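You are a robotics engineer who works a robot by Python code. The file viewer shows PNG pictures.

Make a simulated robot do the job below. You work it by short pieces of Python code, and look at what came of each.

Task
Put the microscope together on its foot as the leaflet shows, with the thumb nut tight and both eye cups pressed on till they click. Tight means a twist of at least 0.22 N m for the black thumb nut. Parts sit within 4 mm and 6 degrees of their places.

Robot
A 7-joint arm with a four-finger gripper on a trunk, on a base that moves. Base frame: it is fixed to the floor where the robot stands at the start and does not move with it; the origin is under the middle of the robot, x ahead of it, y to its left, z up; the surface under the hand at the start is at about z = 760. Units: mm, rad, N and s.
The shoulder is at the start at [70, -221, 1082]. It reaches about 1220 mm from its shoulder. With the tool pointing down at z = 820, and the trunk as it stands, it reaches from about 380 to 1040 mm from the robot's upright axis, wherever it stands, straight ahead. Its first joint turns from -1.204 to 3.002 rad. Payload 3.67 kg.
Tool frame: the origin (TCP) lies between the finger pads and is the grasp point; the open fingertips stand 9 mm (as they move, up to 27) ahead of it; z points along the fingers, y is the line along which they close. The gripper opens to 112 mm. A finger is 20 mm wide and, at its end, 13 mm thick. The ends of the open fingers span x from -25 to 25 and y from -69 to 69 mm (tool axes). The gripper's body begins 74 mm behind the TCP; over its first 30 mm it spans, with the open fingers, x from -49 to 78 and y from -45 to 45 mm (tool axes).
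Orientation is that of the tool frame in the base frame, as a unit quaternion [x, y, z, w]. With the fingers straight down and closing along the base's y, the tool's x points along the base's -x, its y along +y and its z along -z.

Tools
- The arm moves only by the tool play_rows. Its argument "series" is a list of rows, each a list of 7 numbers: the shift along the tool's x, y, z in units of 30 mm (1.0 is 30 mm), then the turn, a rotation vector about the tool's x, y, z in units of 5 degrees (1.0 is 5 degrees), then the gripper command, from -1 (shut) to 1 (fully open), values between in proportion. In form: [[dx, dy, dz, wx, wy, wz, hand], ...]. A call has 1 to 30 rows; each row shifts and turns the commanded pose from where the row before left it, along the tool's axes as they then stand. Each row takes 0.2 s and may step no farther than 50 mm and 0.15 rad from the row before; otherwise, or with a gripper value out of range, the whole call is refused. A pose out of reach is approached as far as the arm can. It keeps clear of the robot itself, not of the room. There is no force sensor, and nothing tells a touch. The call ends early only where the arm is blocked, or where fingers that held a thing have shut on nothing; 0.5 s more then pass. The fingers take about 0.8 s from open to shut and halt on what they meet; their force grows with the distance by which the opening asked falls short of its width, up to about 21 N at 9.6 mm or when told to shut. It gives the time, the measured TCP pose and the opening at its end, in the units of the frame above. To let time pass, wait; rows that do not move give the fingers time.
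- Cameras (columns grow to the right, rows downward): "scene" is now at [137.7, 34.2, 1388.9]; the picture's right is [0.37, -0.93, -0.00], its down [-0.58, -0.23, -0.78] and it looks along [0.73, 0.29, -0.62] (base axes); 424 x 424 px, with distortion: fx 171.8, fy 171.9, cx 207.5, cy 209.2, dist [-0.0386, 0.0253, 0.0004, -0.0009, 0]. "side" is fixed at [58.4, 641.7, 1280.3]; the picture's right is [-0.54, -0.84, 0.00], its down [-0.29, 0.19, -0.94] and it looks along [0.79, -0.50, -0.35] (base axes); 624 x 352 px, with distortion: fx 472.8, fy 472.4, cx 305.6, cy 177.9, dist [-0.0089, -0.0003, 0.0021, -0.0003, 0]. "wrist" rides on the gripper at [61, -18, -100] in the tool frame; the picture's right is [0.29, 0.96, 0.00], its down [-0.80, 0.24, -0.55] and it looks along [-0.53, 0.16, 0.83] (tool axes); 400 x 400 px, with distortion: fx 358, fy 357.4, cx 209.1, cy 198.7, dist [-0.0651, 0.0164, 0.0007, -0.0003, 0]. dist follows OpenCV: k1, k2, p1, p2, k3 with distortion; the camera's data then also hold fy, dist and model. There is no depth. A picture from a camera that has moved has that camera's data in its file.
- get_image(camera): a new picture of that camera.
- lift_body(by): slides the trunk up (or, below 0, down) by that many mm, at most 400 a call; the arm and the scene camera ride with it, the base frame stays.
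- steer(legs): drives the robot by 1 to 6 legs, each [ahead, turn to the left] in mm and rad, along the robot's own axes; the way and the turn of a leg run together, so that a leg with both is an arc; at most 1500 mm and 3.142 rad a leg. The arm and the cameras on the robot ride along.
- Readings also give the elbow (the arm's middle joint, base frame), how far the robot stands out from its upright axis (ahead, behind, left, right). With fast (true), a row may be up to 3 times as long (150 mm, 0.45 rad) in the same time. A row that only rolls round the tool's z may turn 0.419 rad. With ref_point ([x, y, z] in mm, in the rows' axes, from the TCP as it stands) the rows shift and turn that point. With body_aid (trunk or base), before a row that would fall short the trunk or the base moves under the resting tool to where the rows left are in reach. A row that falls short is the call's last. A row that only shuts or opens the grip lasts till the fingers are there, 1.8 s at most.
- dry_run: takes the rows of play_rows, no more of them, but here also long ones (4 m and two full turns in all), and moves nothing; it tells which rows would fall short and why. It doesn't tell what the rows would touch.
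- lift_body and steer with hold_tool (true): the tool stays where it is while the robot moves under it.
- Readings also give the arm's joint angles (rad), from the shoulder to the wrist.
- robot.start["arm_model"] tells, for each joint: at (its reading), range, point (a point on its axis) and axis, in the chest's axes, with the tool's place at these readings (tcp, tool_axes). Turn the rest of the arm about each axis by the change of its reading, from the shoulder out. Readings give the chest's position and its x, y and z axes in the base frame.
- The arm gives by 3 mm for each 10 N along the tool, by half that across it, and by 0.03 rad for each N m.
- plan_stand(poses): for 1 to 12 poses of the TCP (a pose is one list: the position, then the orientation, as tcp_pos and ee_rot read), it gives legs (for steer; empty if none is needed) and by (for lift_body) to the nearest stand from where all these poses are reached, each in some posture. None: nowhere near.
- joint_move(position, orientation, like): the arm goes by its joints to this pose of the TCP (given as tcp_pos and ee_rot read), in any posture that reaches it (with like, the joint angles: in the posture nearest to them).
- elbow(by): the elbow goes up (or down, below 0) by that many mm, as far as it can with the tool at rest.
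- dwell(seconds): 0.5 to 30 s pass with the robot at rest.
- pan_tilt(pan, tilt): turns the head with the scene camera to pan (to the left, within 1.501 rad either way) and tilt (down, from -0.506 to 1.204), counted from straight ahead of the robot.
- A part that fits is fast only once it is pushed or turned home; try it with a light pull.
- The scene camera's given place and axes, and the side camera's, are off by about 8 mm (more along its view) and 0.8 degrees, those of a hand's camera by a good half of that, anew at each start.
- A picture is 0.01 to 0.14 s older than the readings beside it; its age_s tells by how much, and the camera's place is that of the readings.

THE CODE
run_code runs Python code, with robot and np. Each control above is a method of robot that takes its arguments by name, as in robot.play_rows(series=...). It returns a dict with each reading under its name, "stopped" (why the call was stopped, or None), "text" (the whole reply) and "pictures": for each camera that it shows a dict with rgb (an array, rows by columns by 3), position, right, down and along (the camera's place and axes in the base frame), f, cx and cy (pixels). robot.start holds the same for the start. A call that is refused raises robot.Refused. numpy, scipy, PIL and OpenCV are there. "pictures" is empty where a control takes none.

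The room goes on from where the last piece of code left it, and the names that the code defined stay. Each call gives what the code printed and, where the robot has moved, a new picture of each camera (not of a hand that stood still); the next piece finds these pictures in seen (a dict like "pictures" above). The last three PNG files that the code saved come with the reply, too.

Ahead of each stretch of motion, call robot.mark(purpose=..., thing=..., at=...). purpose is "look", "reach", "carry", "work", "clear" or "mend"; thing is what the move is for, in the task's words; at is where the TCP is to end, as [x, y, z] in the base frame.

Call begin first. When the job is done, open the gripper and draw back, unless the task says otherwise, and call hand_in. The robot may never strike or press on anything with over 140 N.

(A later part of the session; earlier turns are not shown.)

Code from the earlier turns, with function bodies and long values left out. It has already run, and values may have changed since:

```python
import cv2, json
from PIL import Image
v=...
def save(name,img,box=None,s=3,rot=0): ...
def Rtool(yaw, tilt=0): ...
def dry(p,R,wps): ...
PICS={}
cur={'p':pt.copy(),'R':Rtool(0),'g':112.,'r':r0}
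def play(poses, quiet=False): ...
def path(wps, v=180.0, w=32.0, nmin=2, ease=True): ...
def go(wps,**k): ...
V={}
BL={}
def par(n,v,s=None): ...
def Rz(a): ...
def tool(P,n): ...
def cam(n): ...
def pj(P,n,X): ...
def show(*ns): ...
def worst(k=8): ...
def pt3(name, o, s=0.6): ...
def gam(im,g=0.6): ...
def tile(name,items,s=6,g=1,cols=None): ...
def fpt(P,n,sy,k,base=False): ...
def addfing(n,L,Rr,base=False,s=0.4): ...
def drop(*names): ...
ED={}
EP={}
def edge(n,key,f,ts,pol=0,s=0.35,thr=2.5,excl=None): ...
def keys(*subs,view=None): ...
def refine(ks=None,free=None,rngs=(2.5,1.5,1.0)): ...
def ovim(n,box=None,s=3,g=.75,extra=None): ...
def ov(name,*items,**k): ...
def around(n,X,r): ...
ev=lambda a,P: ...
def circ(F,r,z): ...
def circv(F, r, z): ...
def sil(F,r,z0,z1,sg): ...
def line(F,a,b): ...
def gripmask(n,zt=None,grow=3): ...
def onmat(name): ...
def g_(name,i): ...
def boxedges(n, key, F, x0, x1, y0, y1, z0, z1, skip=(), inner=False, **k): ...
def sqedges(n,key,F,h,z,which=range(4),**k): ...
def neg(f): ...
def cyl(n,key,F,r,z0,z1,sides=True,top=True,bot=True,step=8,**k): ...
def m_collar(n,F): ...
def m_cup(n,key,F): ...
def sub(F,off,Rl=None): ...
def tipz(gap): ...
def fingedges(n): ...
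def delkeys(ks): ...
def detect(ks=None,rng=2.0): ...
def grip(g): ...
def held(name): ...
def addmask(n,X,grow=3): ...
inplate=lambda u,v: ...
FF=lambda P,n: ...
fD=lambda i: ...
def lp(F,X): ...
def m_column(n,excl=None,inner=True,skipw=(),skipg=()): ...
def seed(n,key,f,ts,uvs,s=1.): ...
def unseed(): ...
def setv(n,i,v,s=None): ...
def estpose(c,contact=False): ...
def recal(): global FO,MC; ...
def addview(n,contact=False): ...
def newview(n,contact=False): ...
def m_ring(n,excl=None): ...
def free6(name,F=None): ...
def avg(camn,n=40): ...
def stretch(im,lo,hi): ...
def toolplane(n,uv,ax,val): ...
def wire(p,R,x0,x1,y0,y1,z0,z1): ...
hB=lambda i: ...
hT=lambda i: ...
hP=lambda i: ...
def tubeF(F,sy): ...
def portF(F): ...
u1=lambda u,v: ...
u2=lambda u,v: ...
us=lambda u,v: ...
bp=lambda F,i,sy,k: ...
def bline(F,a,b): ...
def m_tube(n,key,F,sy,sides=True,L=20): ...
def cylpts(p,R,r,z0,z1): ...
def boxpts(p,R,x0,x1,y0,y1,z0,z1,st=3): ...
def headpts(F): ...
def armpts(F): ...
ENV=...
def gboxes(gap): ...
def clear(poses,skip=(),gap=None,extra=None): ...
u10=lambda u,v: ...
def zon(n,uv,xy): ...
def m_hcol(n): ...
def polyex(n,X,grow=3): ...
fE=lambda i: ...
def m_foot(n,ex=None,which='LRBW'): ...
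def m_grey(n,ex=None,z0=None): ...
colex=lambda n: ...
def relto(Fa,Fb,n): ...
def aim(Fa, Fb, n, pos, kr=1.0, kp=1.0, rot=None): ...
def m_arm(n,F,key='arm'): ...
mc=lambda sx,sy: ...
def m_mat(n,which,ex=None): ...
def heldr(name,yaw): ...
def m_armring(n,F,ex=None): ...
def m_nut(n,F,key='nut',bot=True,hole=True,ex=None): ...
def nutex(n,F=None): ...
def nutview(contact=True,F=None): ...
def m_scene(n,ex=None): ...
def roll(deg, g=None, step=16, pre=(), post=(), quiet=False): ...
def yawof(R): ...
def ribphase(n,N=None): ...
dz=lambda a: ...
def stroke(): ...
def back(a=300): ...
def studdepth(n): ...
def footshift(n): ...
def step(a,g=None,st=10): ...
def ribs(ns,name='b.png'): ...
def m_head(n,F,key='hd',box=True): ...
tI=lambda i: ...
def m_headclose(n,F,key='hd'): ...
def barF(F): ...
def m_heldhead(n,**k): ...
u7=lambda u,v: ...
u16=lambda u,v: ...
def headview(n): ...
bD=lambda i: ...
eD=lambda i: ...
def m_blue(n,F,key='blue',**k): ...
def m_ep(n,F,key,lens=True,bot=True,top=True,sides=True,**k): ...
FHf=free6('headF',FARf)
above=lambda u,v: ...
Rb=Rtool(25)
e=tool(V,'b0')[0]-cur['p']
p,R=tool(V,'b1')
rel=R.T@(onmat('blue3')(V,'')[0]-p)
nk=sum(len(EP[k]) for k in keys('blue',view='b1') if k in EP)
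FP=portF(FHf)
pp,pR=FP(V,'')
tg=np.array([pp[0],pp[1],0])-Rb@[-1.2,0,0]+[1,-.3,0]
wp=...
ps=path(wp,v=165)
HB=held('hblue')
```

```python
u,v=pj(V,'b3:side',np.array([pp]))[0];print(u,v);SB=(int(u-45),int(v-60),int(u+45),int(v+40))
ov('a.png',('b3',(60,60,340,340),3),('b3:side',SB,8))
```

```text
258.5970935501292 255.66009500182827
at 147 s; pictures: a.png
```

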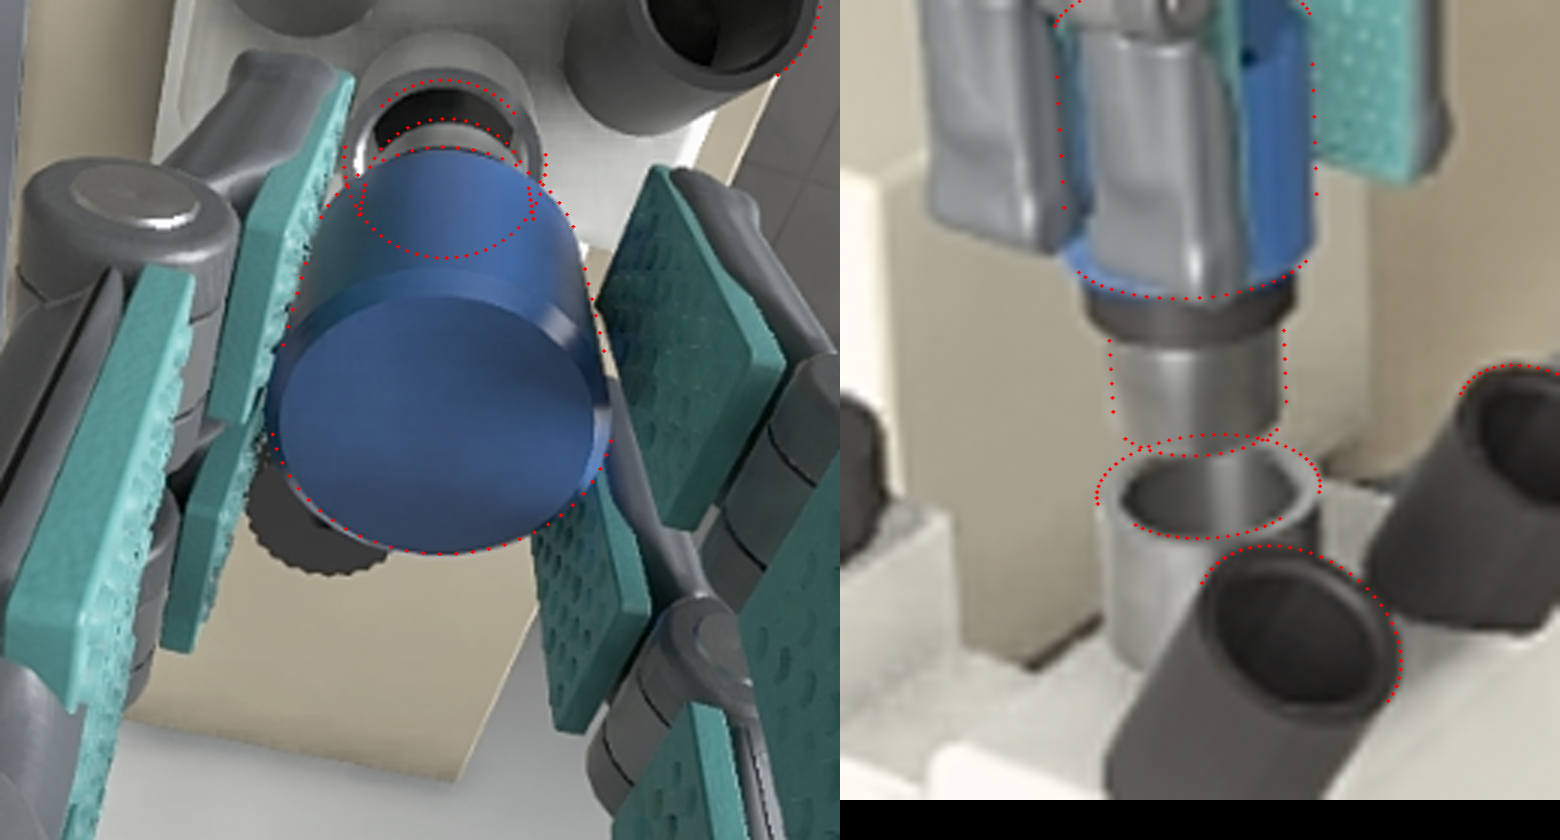

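```python
for k in [('b3','hbb-1'),('b3','hbb1'),('b3','hdp'),('b3:side','hbT'),('b3:side','hbS-1'),('b3:side','hbS1'),('b3:side','hbB'),('b3:side','hdp')]: ED.pop(k,None);BL.pop(k,None)
n='b3:side'
for sg in (-1,1):
    x=pj(V,n,sil(HB,bD(0),bD(1),bD(2),sg)(V,n,np.array([.5])))[0,0]
    if x>258: edge(n,'hbS',sil(HB,bD(0),bD(1),bD(2),sg),np.linspace(.05,.8,8))
edge(n,'hdp',circv(portF(FHf),hP(2),0),np.r_[70:125:6,236:290:6])
for sg in (-1,1): edge(n,'hdps%d'%sg,sil(portF(FHf),hP(2),-6,0,sg),np.linspace(.1,.9,4))
edge('b3','hdpo',circv(portF(FHf),hP(2),-.3),np.arange(-70,71,7),thr=2)
edge('b3','hbbB',circv(HB,g_('bbar',0),0.7),np.arange(-48,49,6))
ks=keys(view='b3')+keys(view='b3:side')
refine(ks,free=['hblue','v_b3','bbar'],rngs=(2,1.3,1))
show('hblue','v_b3','bbar');print(relto(HB,FP,'b3'))
ov('a.png',('b3',(60,0,400,280),3),('b3:side',SB,8))
```

```text
rms 0.784 n 158 it 3
hblue [-1.37 -0.03 65.15  0.01 -0.   -0.  ] +- [0.07 0.05 0.11 0.03 0.03 0.  ]
v_b3 [-0.51  0.24 -0.22 -0.03  0.02 -0.02] +- [0.09 0.09 0.13 0.06 0.06 0.05]
bbar [12.45 20.  ] +- [0.06 2.  ]
(array([ 0.32,  0.92, 12.08]), array([ 0.07,  0.11, -0.1 ]))
at 147 s; pictures: a.png
```

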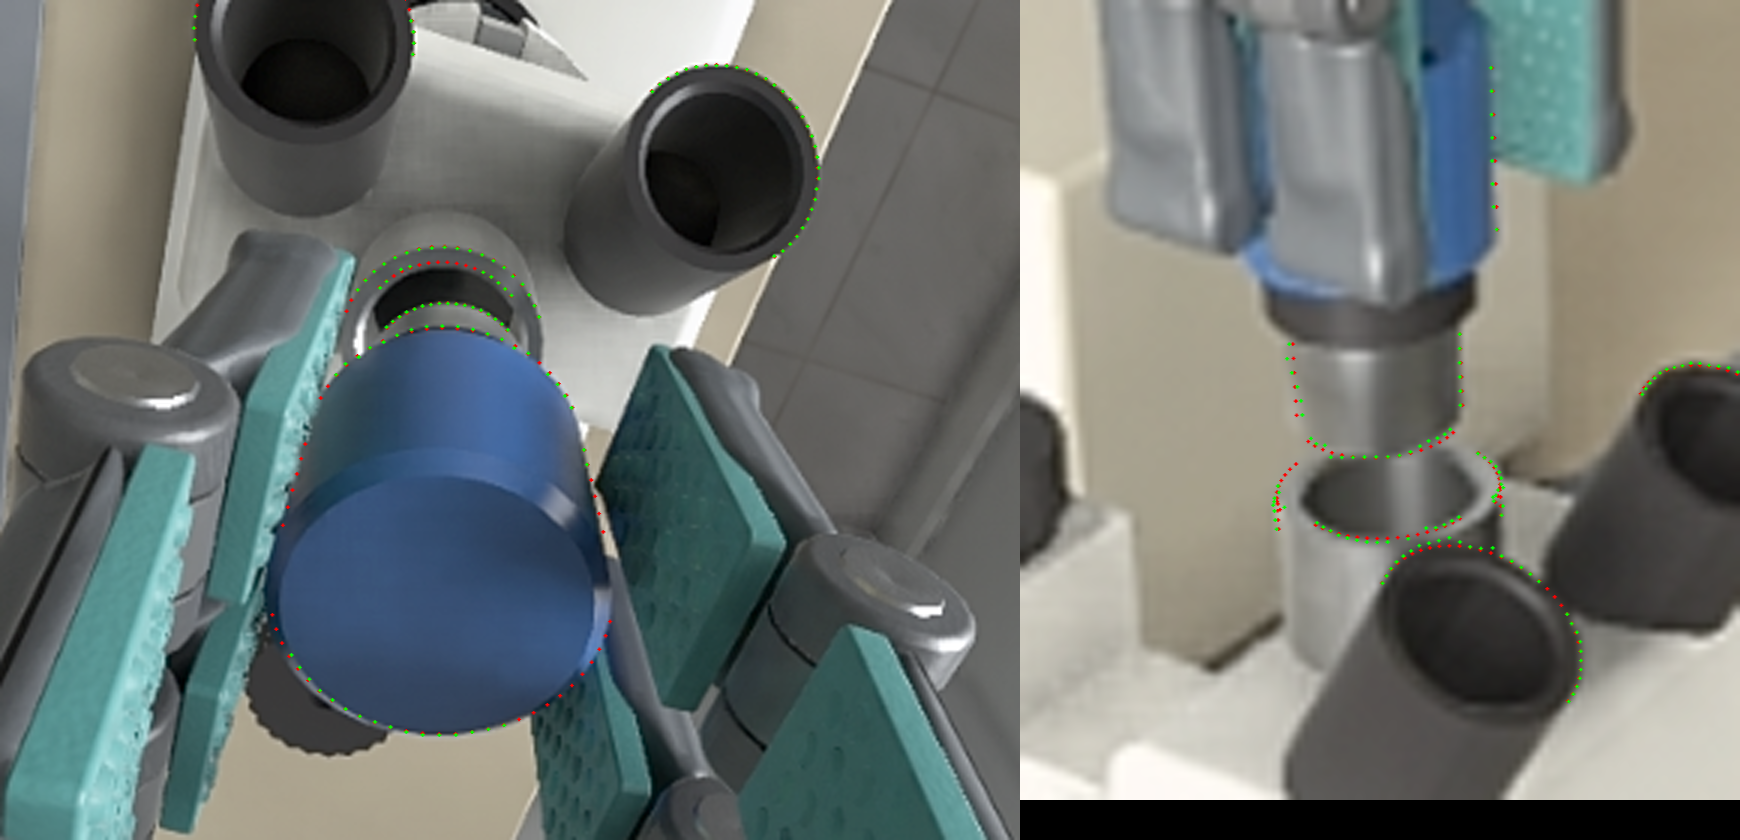

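```python
p1,R1=aim(HB,FP,'b3',[0.05,0.2,3],kr=0,kp=1.);p2,_=aim(HB,FP,'b3',[0.05,0.2,-19.5],kr=0,kp=1.)
print(cur['p'],p1,p2)
robot.mark(purpose='carry',thing='blue camera',at=[float(x) for x in p2])
go([(p1,R1),(p2,R1)],v=30)
newview('b4',contact=True)
for n in ('b4','b4:side'): m_head(n,FHf,box=False);delkeys([(n,'hdp'),(n,'hdpi')])
m_blue('b4',HB,key='hb')
ov('a.png',('b4',(60,0,400,280),3),('b4:side',SB,8))
```

```text
[ 521.84  415.43 1066.  ] [ 521.9   414.67 1056.92] [ 521.92  414.67 1034.42]
t 148.7 tcp [519.8, 415.7, 1038.0] err [-2.12  1.03  3.58] rot err deg [ 0.11  0.02 -0.04] gap 36.9 stop None q [1.99, -0.234, 1.527, 1.443, -1.145, -1.487, 1.215]
at 149 s; pictures: scene, wrist, side, a.png
```

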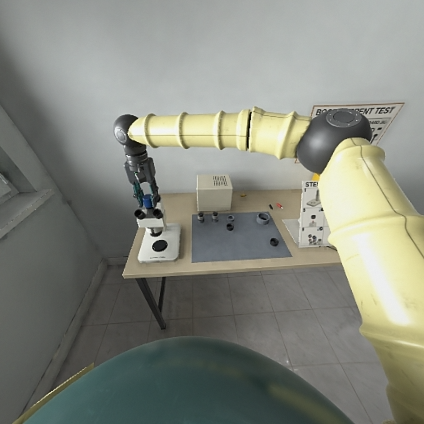

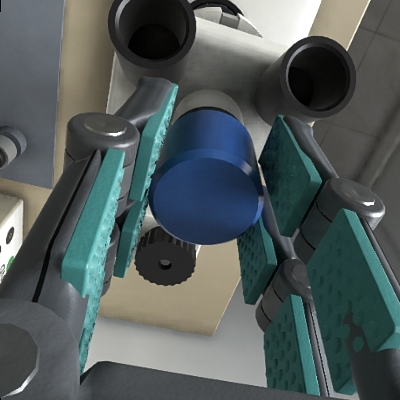

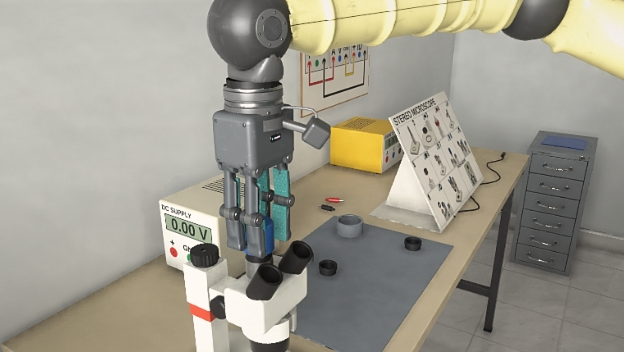

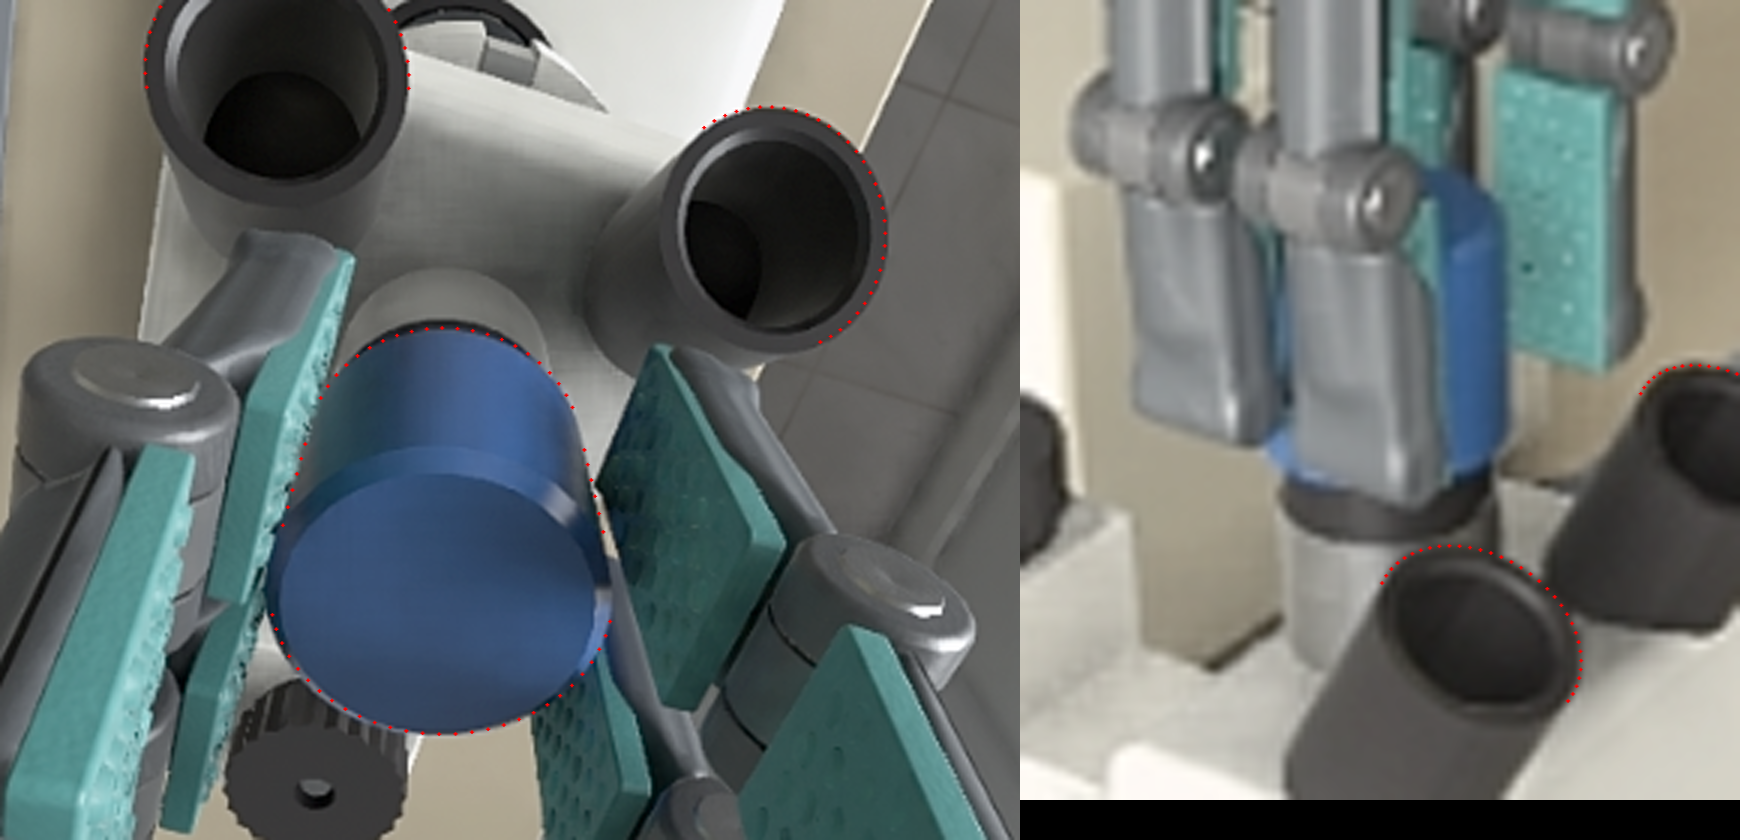

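```python
refine(keys(view='b4')+keys(view='b4:side'),free=['v_b4'],rngs=(2,1.3,1));print(relto(HB,FP,'b4'))
print({k:(v.min(0).round(),v.max(0).round(),len(v)) for k,v in ENV.items()})
print([ (j['at'],j['range']) for j in robot.start['arm_model']['joints']] if 'joints' in robot.start['arm_model'] else robot.start['arm_model'])
im=PICS['b4']['side']['rgb'];Image.fromarray(cv2.resize(im[225:295,225:300],None,fx=12,fy=12,interpolation=cv2.INTER_CUBIC)).save('a.png')
ov('b.png',('b0',None,2),('b1',None,2))
```

```text
rms 0.766 n 82 it 0
(array([ -0.87,   0.23, -18.99]), array([ 0.04,  0.11, -0.04]))
{'head': (array([458., 355., 861.]), array([ 557.,  467., 1003.]), 4414), 'arm': (array([477., 376., 894.]), array([634., 483., 954.]), 3336), 'blue': (array([796., 149., 762.]), array([832., 184., 828.]), 720), 'ep1': (array([731., 296., 762.]), array([763., 328., 810.]), 540), 'ep2': (array([762., 228., 762.]), array([794., 259., 810.]), 540), 'nut': (array([588., 437., 954.]), array([626., 474., 972.]), 240), 'cup1': (array([710., -85., 762.]), array([748., -47., 779.]), 210), 'cup2': (array([730., 133., 762.]), array([768., 171., 779.]), 210), 'col': (array([582., 430., 874.]), array([632., 481., 894.]), 578), 'column': (array([583., 433., 777.]), array([630., 477., 970.]), 2822), 'psu': (array([811., 188., 761.]), array([1024.,  417.,  913.]), 6122)}
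{'at': [2.89184, 0.08238, -0.01798, 1.76313, -0.08343, -1.12783, -0.00192], 'range': [[-1.15192, 2.96706], [-0.40143, 2.56563], [-2.56563, 2.56563], [0.03491, 2.51327], [-2.86234, 2.86234], [-2.00713, 2.00713], [-3.00197, 3.00197]], 'point': [[69.8, -135.8, 0.1], [69.8, -221.1, 0.2], [108.3, -233.9, 150.8], [233.3, -264.4, 493.3], [387.7, -267.8, 460.4], [682.6, -268.4, 320.5], [682.6, -268.4, 265.5]], 'axis': [[0.0, -1.0, 0.0003], [0.969, -0.0001, -0.247], [0.2462, -0.082, 0.9658], [0.0377, 0.9965, 0.075], [0.9036, -0.002, -0.4285], [-0.002, -1.0, 0.0003], [0.0002, -0.0003, -1.0]], 'slides': [False, False, False, False, False, False, False], 'tcp': [682.6, -268.5, 99.0], 'tool_axes': [[-1.0, 0.0, -0.0002], [0.0, 1.0, -0.0003], [0.0002, -0.0003, -1.0]]}
at 149 s; pictures: a.png, b.png
```

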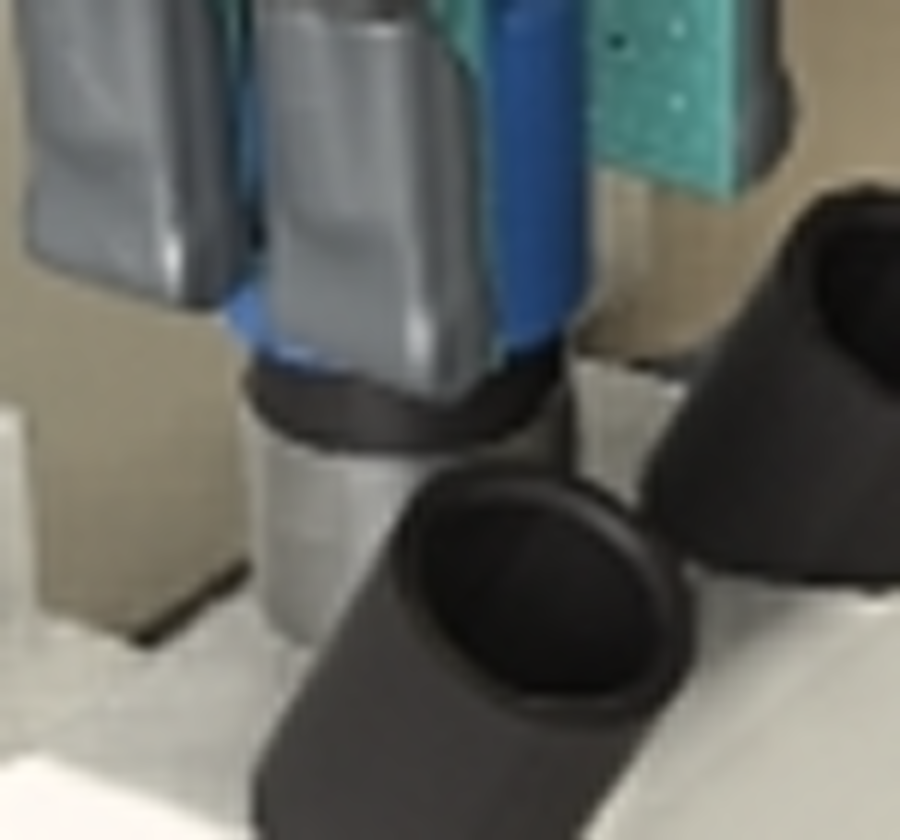

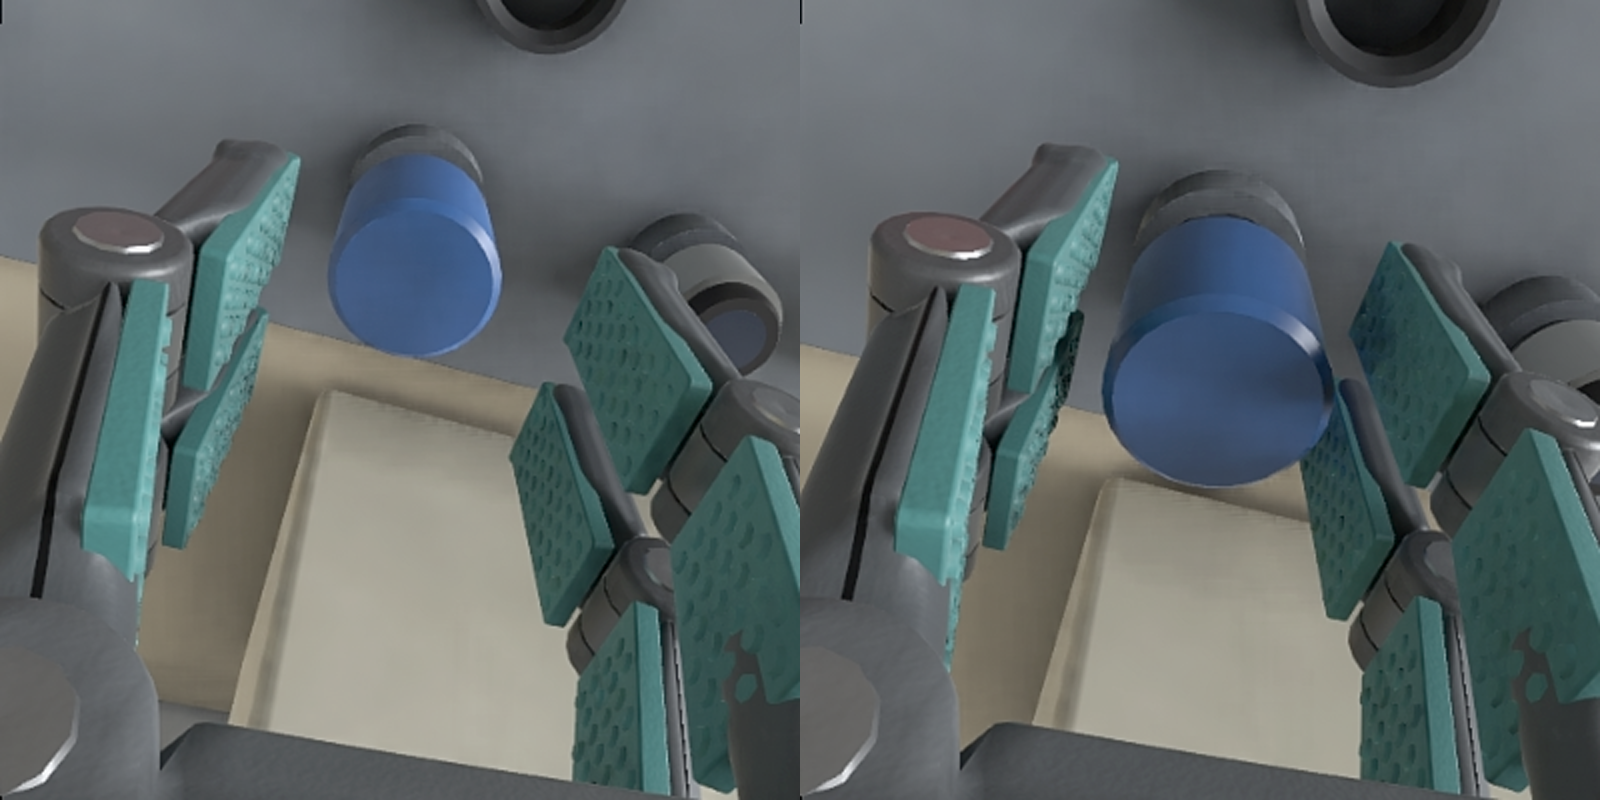

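```python
pP,RP=FP(V,'b4');ENV['blue']=np.vstack([cylpts(pP,RP,18.6,10,47.5),cylpts(pP,RP,16,0,10)])
def Rins(sy,rl): # tool along -tube z, rolled by rl about the tube axis
    q,Q=tubeF(FHf,sy)(V,'b4');return Q@Rz(rl)@Rtool(0)
print(Rz(25),Rins(1,0),Rtool(25,30))
for sy in (1,-1):
    q,Q=tubeF(FHf,sy)(V,'b4');qo,Qo=tubeF(FHf,-sy)(V,'b4');ENV['oth']=cylpts(qo,Qo,18.8,0,37);print(sy,q,Q[:,2])
    for rl in (-50,-40,-30,-20,-10,0,10,20,30,40,50):
        p=q+Q[:,2]*(5+27)
        print(rl,clear([(p,Rins(sy,rl),40)],skip=('head','nut','arm','column')))
del ENV['oth']
for nm in ('ep1','ep2'):
    for yaw in (-10,0,10,25,40,50,60): print(nm,yaw,clear([(np.r_[V[nm],761.8+24.5+27],Rtool(yaw),52)],skip=(nm,)))
```

```text
[[ 0.91 -0.42  0.  ]
 [ 0.42  0.91  0.  ]
 [ 0.    0.    1.  ]] [[-0.78 -0.42  0.45]
 [-0.37  0.91  0.21]
 [-0.5   0.   -0.87]] [[-0.78 -0.42  0.45]
 [-0.37  0.91  0.21]
 [-0.5   0.   -0.87]]
1 [471.33 427.83 995.46] [-0.45 -0.21  0.87]
-50 {'blue': (11.7, 0, 11), 'oth': (2.1, 0, 7)}
-40 {'blue': (16.3, 0, 11), 'oth': (0.0, 0, 7)}
-30 {'blue': (14.8, 0, 6), 'oth': (0.0, 0, 7)}
-20 {'blue': (10.7, 0, 6), 'oth': (0.0, 0, 7)}
-10 {'blue': (7.3, 0, 6), 'oth': (2.0, 0, 7)}
0 {'blue': (3.2, 0, 6), 'oth': (3.1, 0, 7)}
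10 {'blue': (0.0, 0, 6), 'oth': (2.0, 0, 7)}
20 {'blue': (0.0, 0, 6), 'oth': (0.0, 0, 7)}
30 {'blue': (0.5, 0, 6), 'oth': (0.0, 0, 7)}
40 {'blue': (3.7, 0, 6), 'oth': (0.0, 0, 7)}
50 {'blue': (5.0, 0, 6), 'oth': (2.1, 0, 7)}
-1 [498.26 370.04 995.46] [-0.45 -0.21  0.87]
-50 {'blue': (5.0, 0, 11), 'oth': (2.1, 0, 12)}
-40 {'blue': (3.7, 0, 11), 'oth': (0.0, 0, 12)}
-30 {'blue': (0.5, 0, 11), 'oth': (0.0, 0, 12)}
-20 {'blue': (0.0, 0, 11), 'oth': (0.0, 0, 12)}
-10 {'blue': (0.0, 0, 11), 'oth': (2.0, 0, 12)}
0 {'blue': (3.2, 0, 11), 'oth': (3.1, 0, 12)}
10 {'blue': (7.3, 0, 11), 'oth': (2.0, 0, 12)}
20 {'blue': (10.7, 0, 11), 'oth': (0.0, 0, 12)}
30 {'blue': (14.8, 0, 11), 'oth': (0.0, 0, 12)}
40 {'blue': (16.3, 0, 6), 'oth': (0.0, 0, 12)}
50 {'blue': (11.7, 0, 6), 'oth': (2.1, 0, 12)}
ep1 -10 {'ep2': (10.0, 0, 7), 'psu': (27.4, 0, 1)}
ep1 0 {'ep2': (10.1, 0, 7), 'psu': (25.5, 0, 1)}
ep1 10 {'ep2': (12.2, 0, 7), 'psu': (25.3, 0, 1)}
ep1 25 {'ep2': (14.0, 0, 7), 'psu': (27.6, 0, 1)}
ep1 40 {'ep2': (12.2, 0, 7), 'psu': (25.2, 0, 1)}
ep1 50 {'ep2': (10.0, 0, 7), 'psu': (25.7, 0, 1)}
ep1 60 {'ep2': (10.1, 0, 7), 'psu': (26.1, 0, 7)}
ep2 -10 {'ep1': (10.5, 0, 12), 'cup2': (38.0, 0, 6), 'psu': (25.6, 0, 12)}
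ep2 0 {'ep1': (10.6, 0, 12), 'cup2': (34.6, 0, 6), 'psu': (24.6, 0, 1)}
ep2 10 {'ep1': (13.0, 0, 12), 'cup2': (32.1, 0, 6), 'psu': (24.5, 0, 1)}
ep2 25 {'ep1': (15.0, 0, 12), 'cup2': (33.1, 0, 6), 'psu': (26.7, 0, 1)}
ep2 40 {'ep1': (13.0, 0, 12), 'cup2': (39.4, 0, 6), 'psu': (24.4, 0, 1)}
ep2 50 {'ep1': (10.6, 0, 12), 'psu': (24.7, 0, 1)}
ep2 60 {'ep1': (10.6, 0, 12), 'psu': (25.2, 0, 7)}
at 149 s; pictures: none, as the robot has not moved
```

```python
R=Rtool(25);p0=cur['p'].copy();up=p0+[0,0,46]
zg=761.8+24.5+27
pe=np.r_[V['ep1'],zg+45]-[-1.2,.5,1.5]
w1=[(up,R,50),(np.array([600,385,1085.]),R,52),(np.array([725,322,990.]),R,52),(pe+[0,0,45],R,52),(pe,R,52)]
cur['g']=48;P_=path(w1,v=220);cur['g']=24
print(len(P_),clear(P_[3:]));print(np.array([a[0] for a in P_]).round())
print(dry(cur['p'],cur['R'],[(a[0],a[1]) for a in w1]))
```

```text
14 {'blue': (20.4, 0, 11), 'ep1': (22.3, 10, 11), 'ep2': (27.9, 10, 6), 'psu': (38.6, 10, 1)}
[[ 522.  415. 1051.]
 [ 522.  415. 1078.]
 [ 538.  409. 1083.]
 [ 580.  393. 1085.]
 [ 614.  379. 1083.]
 [ 645.  364. 1071.]
 [ 676.  348. 1050.]
 [ 702.  334. 1024.]
 [ 721.  324.  997.]
 [ 734.  317.  968.]
 [ 745.  312.  932.]
 [ 748.  310.  896.]
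 [ 748.  310.  869.]
 [ 748.  310.  857.]]
every row is in reach
at 149 s; pictures: scene, wrist, side
```

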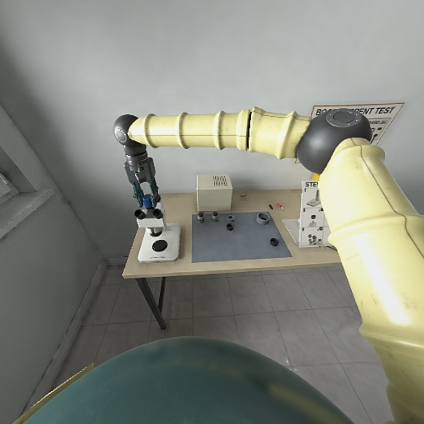

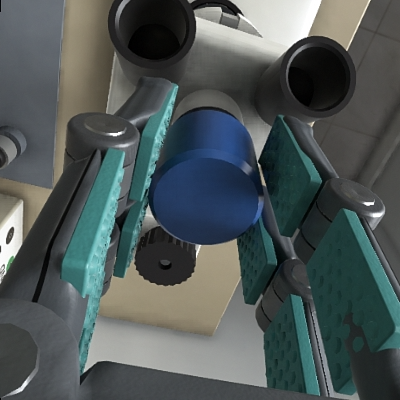

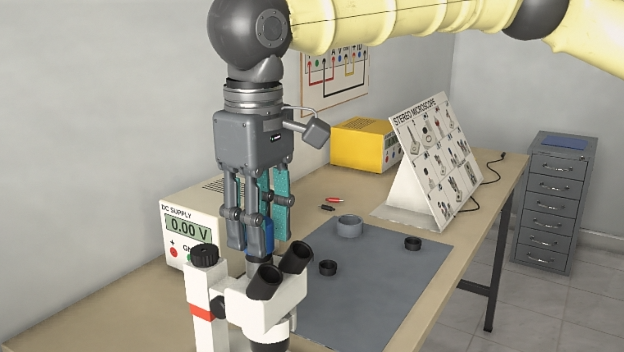

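```python
robot.mark(purpose='clear',thing='blue camera',at=[float(x) for x in up])
play([(p0,R,48),(p0+[0,0,8],R,48),(p0+[0,0,28],R,50),(up,R,50)])
robot.mark(purpose='reach',thing='eyepiece',at=[float(x) for x in np.r_[V['ep1'],zg]])
go(w1[1:],v=200)
newview('e0')
E1=onmat('ep1');E2=onmat('ep2')
m_ep('e0',E1,'ep1');m_ep('e0',E2,'ep2')
ov('a.png',('e0',None,3),('e0:side',SB,8))
```

```text
t 150.3 tcp [521.0, 414.9, 1081.5] err [-0.92  0.23  1.08] rot err deg [ 0.09  0.14 -0.04] gap 51.3 stop None q [2.028, -0.23, 1.571, 1.407, -1.11, -1.539, 1.194]
t 152.9 tcp [745.7, 308.5, 856.9] err [-2.39 -1.98  0.1 ] rot err deg [ 0.09  0.14 -0.18] gap 50.9 stop None q [1.733, -0.098, 1.333, 1.229, -1.326, -1.391, 0.85]
at 153 s; pictures: scene, wrist, side, a.png
```

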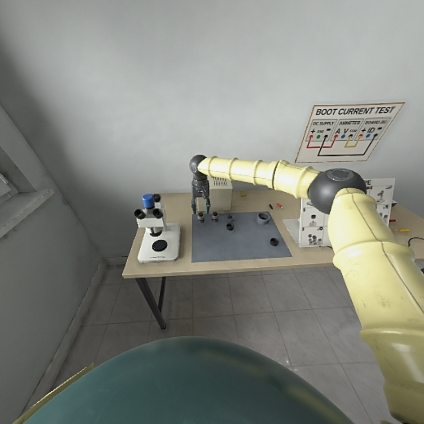

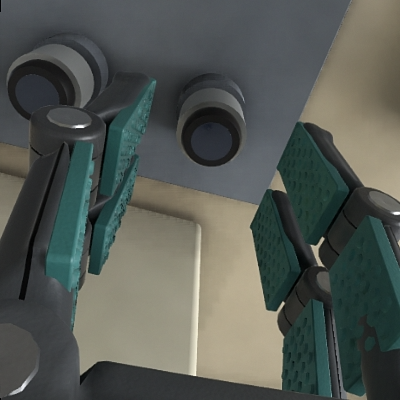

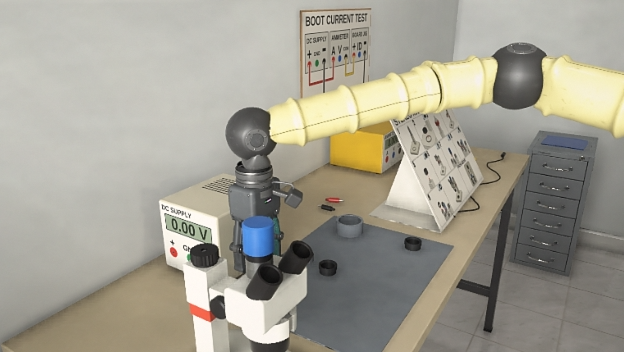

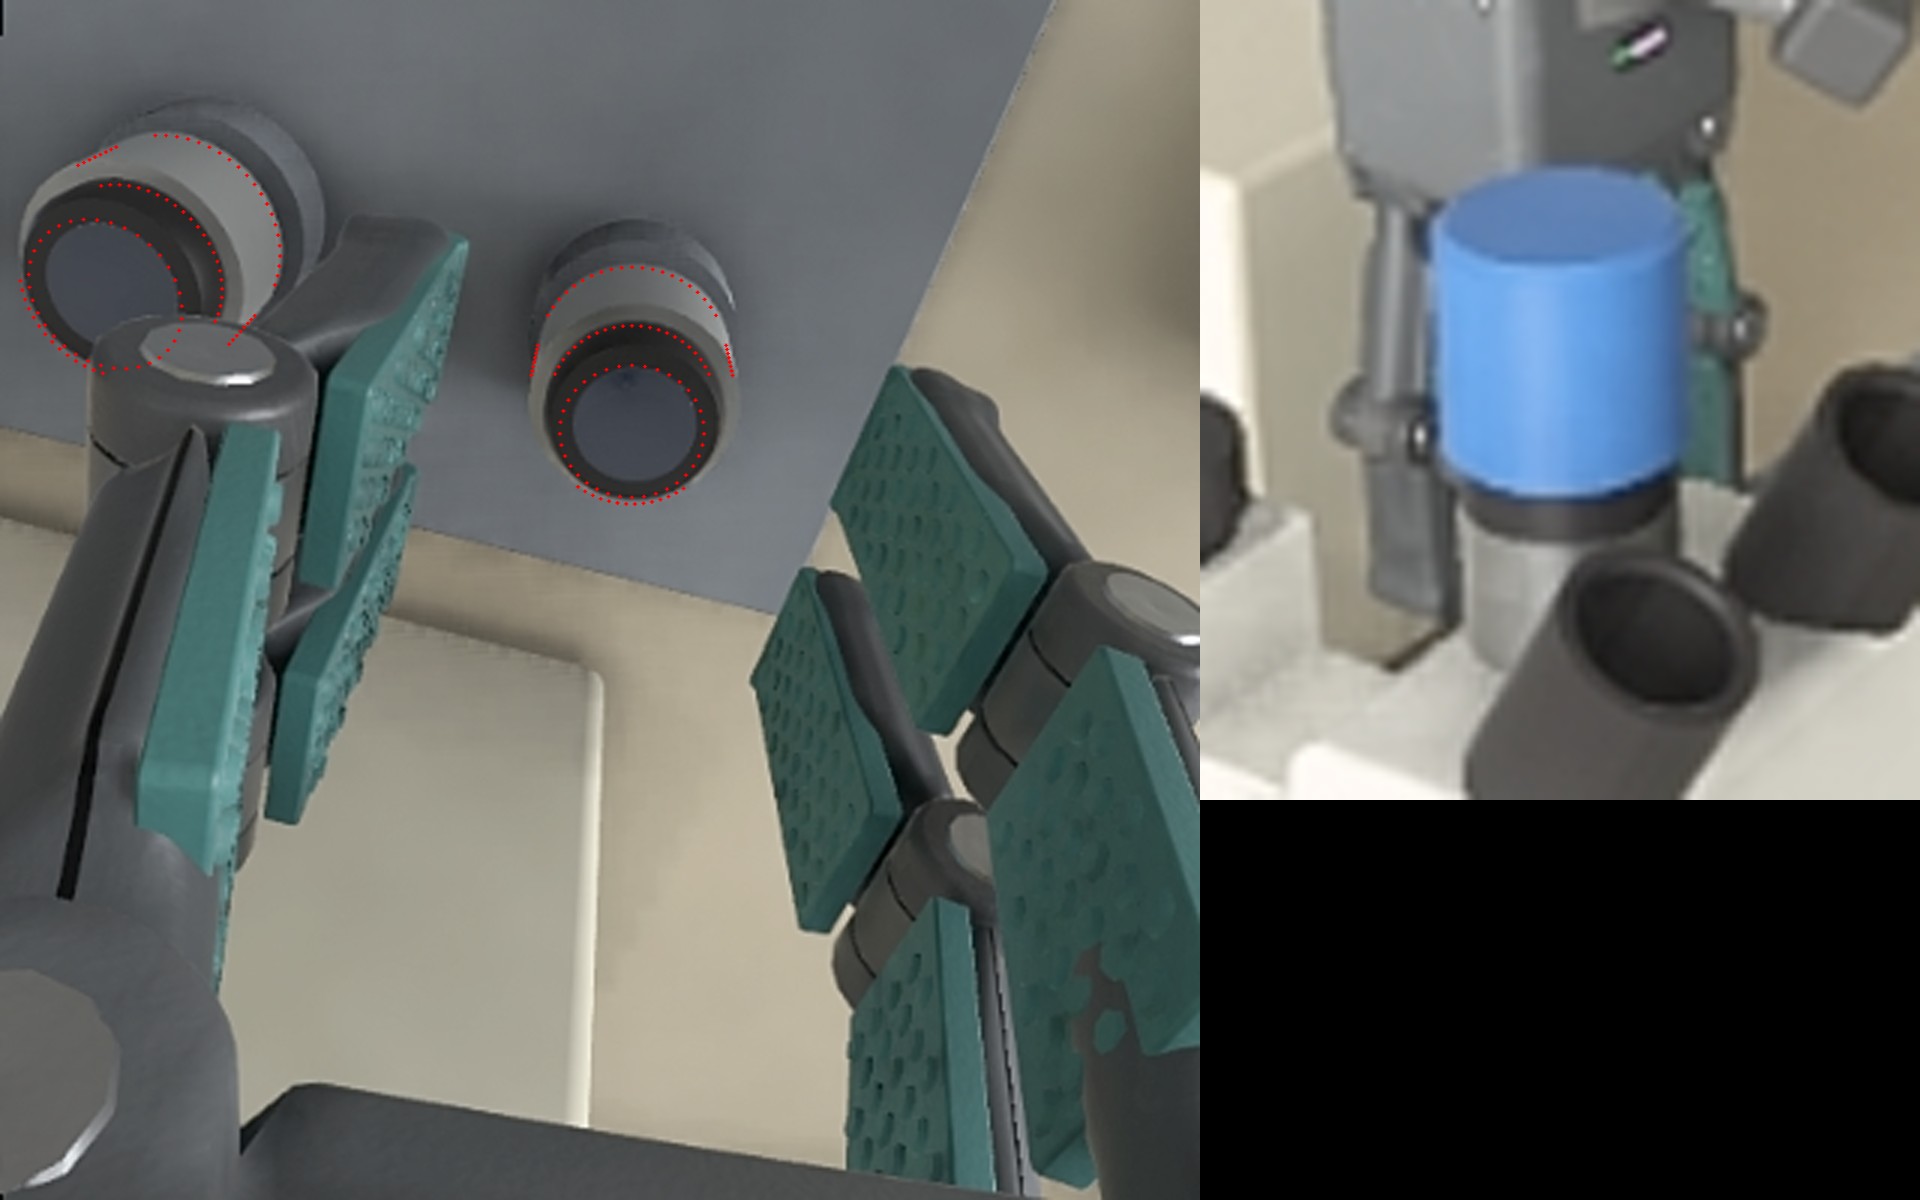

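```python
print(sorted(set(k[0] for k in keys('ep1','ep2'))))
delkeys([k for k in keys('ep1','ep2') if k[0]!='e0' and k[1][-1] in 'TL'])
par('epD',[15.8,19.45,38.2,13.3,46,9.2,47.5],[.5,1,1.5,.6,1.5,.6,1.5])
for n,F,k in (('e0',E1,'ep1'),('e0',E2,'ep2'),('b0',E2,'ep2')): m_ep(n,F,k,thr=2)
refine(keys('ep1','ep2'),free=['ep1','ep2','epD','v_e0'],rngs=(2,1.5,1,1));show('ep1','ep2','epD','v_e0')
ov('a.png',('e0',(160,60,270,180),8),('e0',(0,20,120,140),8),g=.6)
```

```text
['e0', 'w0:side', 'w2', 'w29', 'w30', 'w47']
rms 0.814 n 458 it 2
ep1 [747.05 311.1 ] +- [0.05 0.06]
ep2 [778.91 243.37] +- [0.06 0.06]
epD [15.95 19.4  38.53 13.17 46.31  9.04 46.22] +- [0.03 0.07 0.24 0.09 0.23 0.03 0.14]
v_e0 [ 0.64  0.05 -0.07  0.   -0.04 -0.04] +- [0.09 0.09 0.21 0.05 0.06 0.04]
at 153 s; pictures: a.png
```

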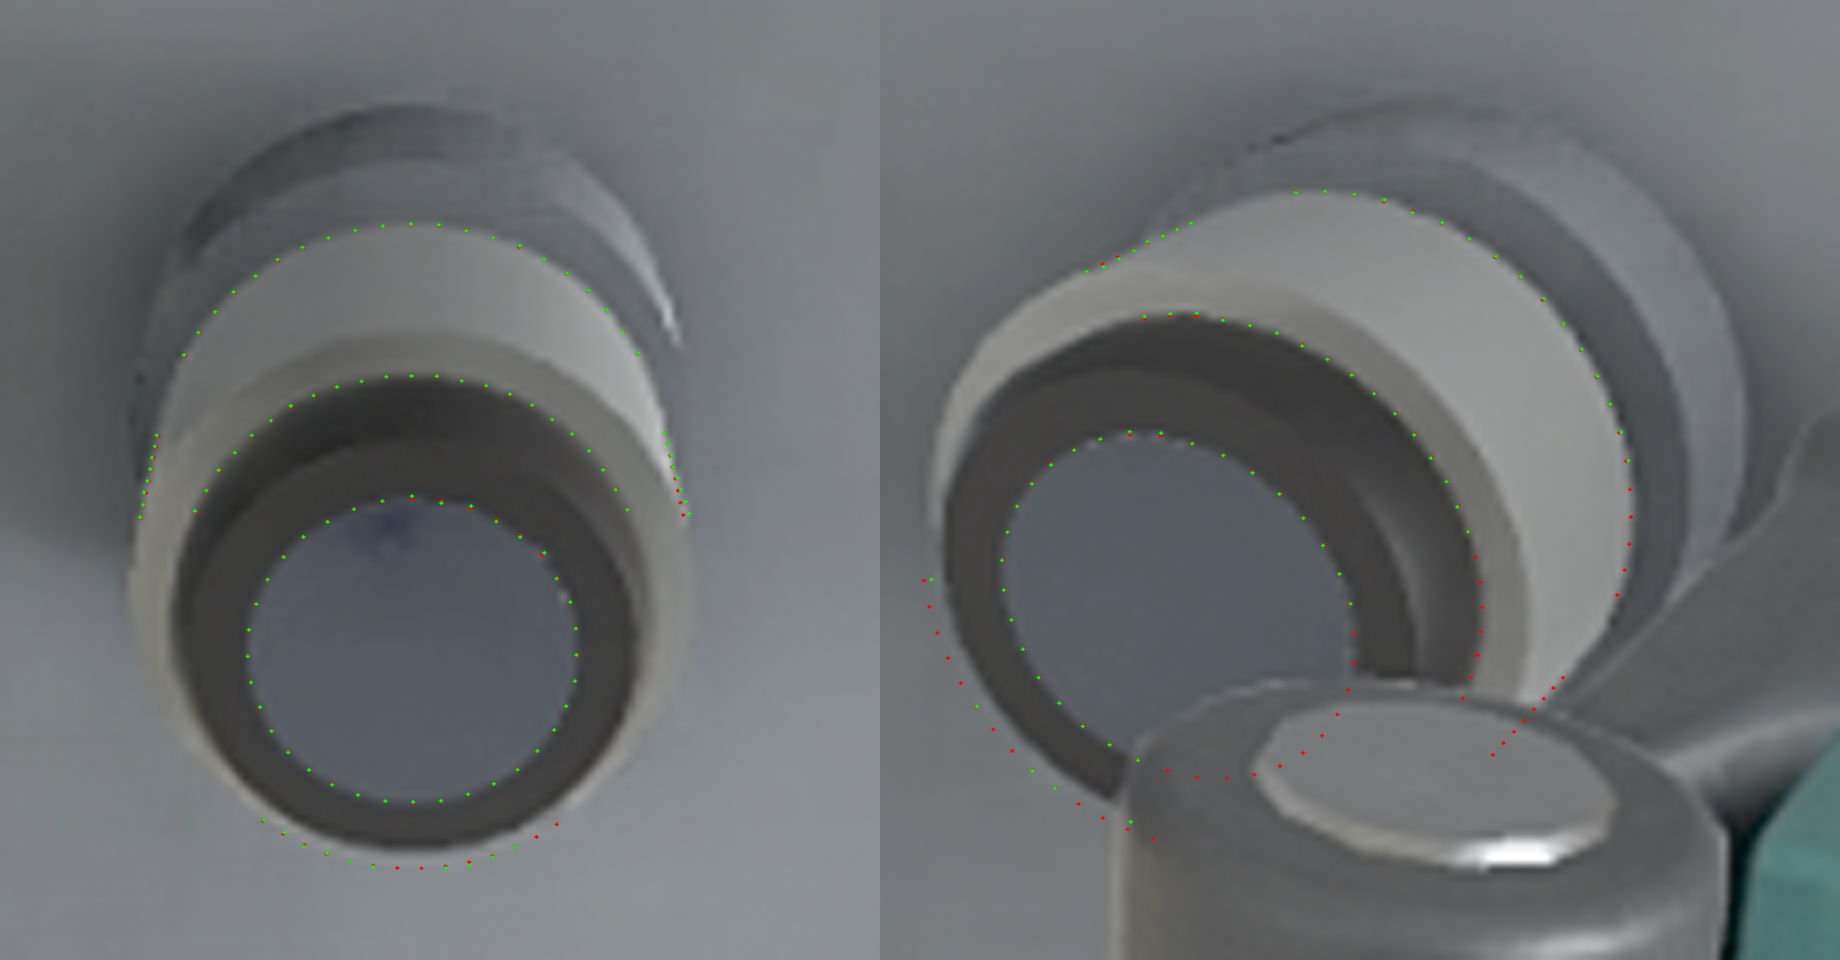

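```python
par('epT',[12.0],[.5])
def m_ep(n,F,key,lens=True,bot=True,top=True,sides=True,**k):
    if sides:
        for sg in (-1,1): edge(n,key+'S%d'%sg,sil(F,eD(0),eD(1),eD(2),sg),np.linspace(.15,.85,8),**k)
    if bot: edge(n,key+'B',circv(F,eD(0),eD(1)),np.arange(-60,61,6),**k)
    edge(n,key+'K',circv(F,eD(3),eD(2)),np.arange(-66,67,6),**k)
    if top: edge(n,key+'T',circv(F,g_('epT',0),eD(6)),np.arange(140,221,6),**k)
    if lens: edge(n,key+'L',circv(F,eD(5),eD(6)),np.arange(0,360,10),**k)
for n,F,k in (('e0',E1,'ep1'),('e0',E2,'ep2'),('b0',E2,'ep2')): m_ep(n,F,k,thr=2)
refine(keys('ep1','ep2'),free=['ep1','ep2','epD','epT','v_e0'],rngs=(1.5,1,1));show('ep1','ep2','epD','epT','v_e0')
print(V['hnut'],V['hblue'],V['fing'])
err=tool(V,'e0')[0]-cur['p'];print(err)
tg=np.r_[V['ep1'],zg]-R@np.array([-1.0,0,0])
go([(tg-np.array([err[0]*.9,err[1]*.8,.5]),R,44)],v=90)
newview('e1');m_ep('e1',E1,'ep1',thr=2);refine(keys('ep1','ep2'),free=['ep1','ep2','epD','epT','v_e0','v_e1'],rngs=(3,2,1,1));show('ep1','ep2','epD','epT','v_e1')
tp,tR=tool(V,'e1');print('ep in tool',tR.T@(E1(V,'e1')[0]-tp))
ov('a.png',('e1',None,3))
```

```text
rms 0.783 n 470 it 3
ep1 [747.06 311.1 ] +- [0.05 0.06]
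ep2 [778.92 243.37] +- [0.06 0.06]
epD [15.95 19.39 38.52 13.17 46.    9.04 46.21] +- [0.03 0.07 0.25 0.09 1.5  0.03 0.14]
epT [12.22] +- [0.06]
v_e0 [ 0.65  0.04 -0.07  0.01 -0.04 -0.05] +- [0.09 0.08 0.21 0.05 0.06 0.04]
[-0.61 -0.02 30.49 -0.07 -0.08 -0.  ] [-1.37 -0.03 65.15  0.01 -0.   -0.  ] [24.77  5.03 43.7   1.96]
[-1.76 -1.45 -0.1 ]
t 154.4 tcp [745.5, 311.3, 814.2] err [-2.24 -0.53  1.4 ] rot err deg [-0.02  0.11 -0.04] gap 42.9 stop None q [1.688, -0.11, 1.306, 1.216, -1.356, -1.354, 0.85]
rms 0.714 n 574 it 3
ep1 [747.11 311.11] +- [0.05 0.06]
ep2 [779.06 243.24] +- [0.06 0.06]
epD [15.99 19.38 38.72 13.24 46.    9.07 46.28] +- [0.03 0.07 0.21 0.07 1.5  0.03 0.11]
epT [12.25] +- [0.05]
v_e1 [ 0.48 -0.17 -0.2   0.02 -0.01  0.  ] +- [0.08 0.08 0.2  0.06 0.06 0.06]
ep in tool [-0.89 -1.05 52.06]
at 154 s; pictures: scene, wrist, side, a.png
```

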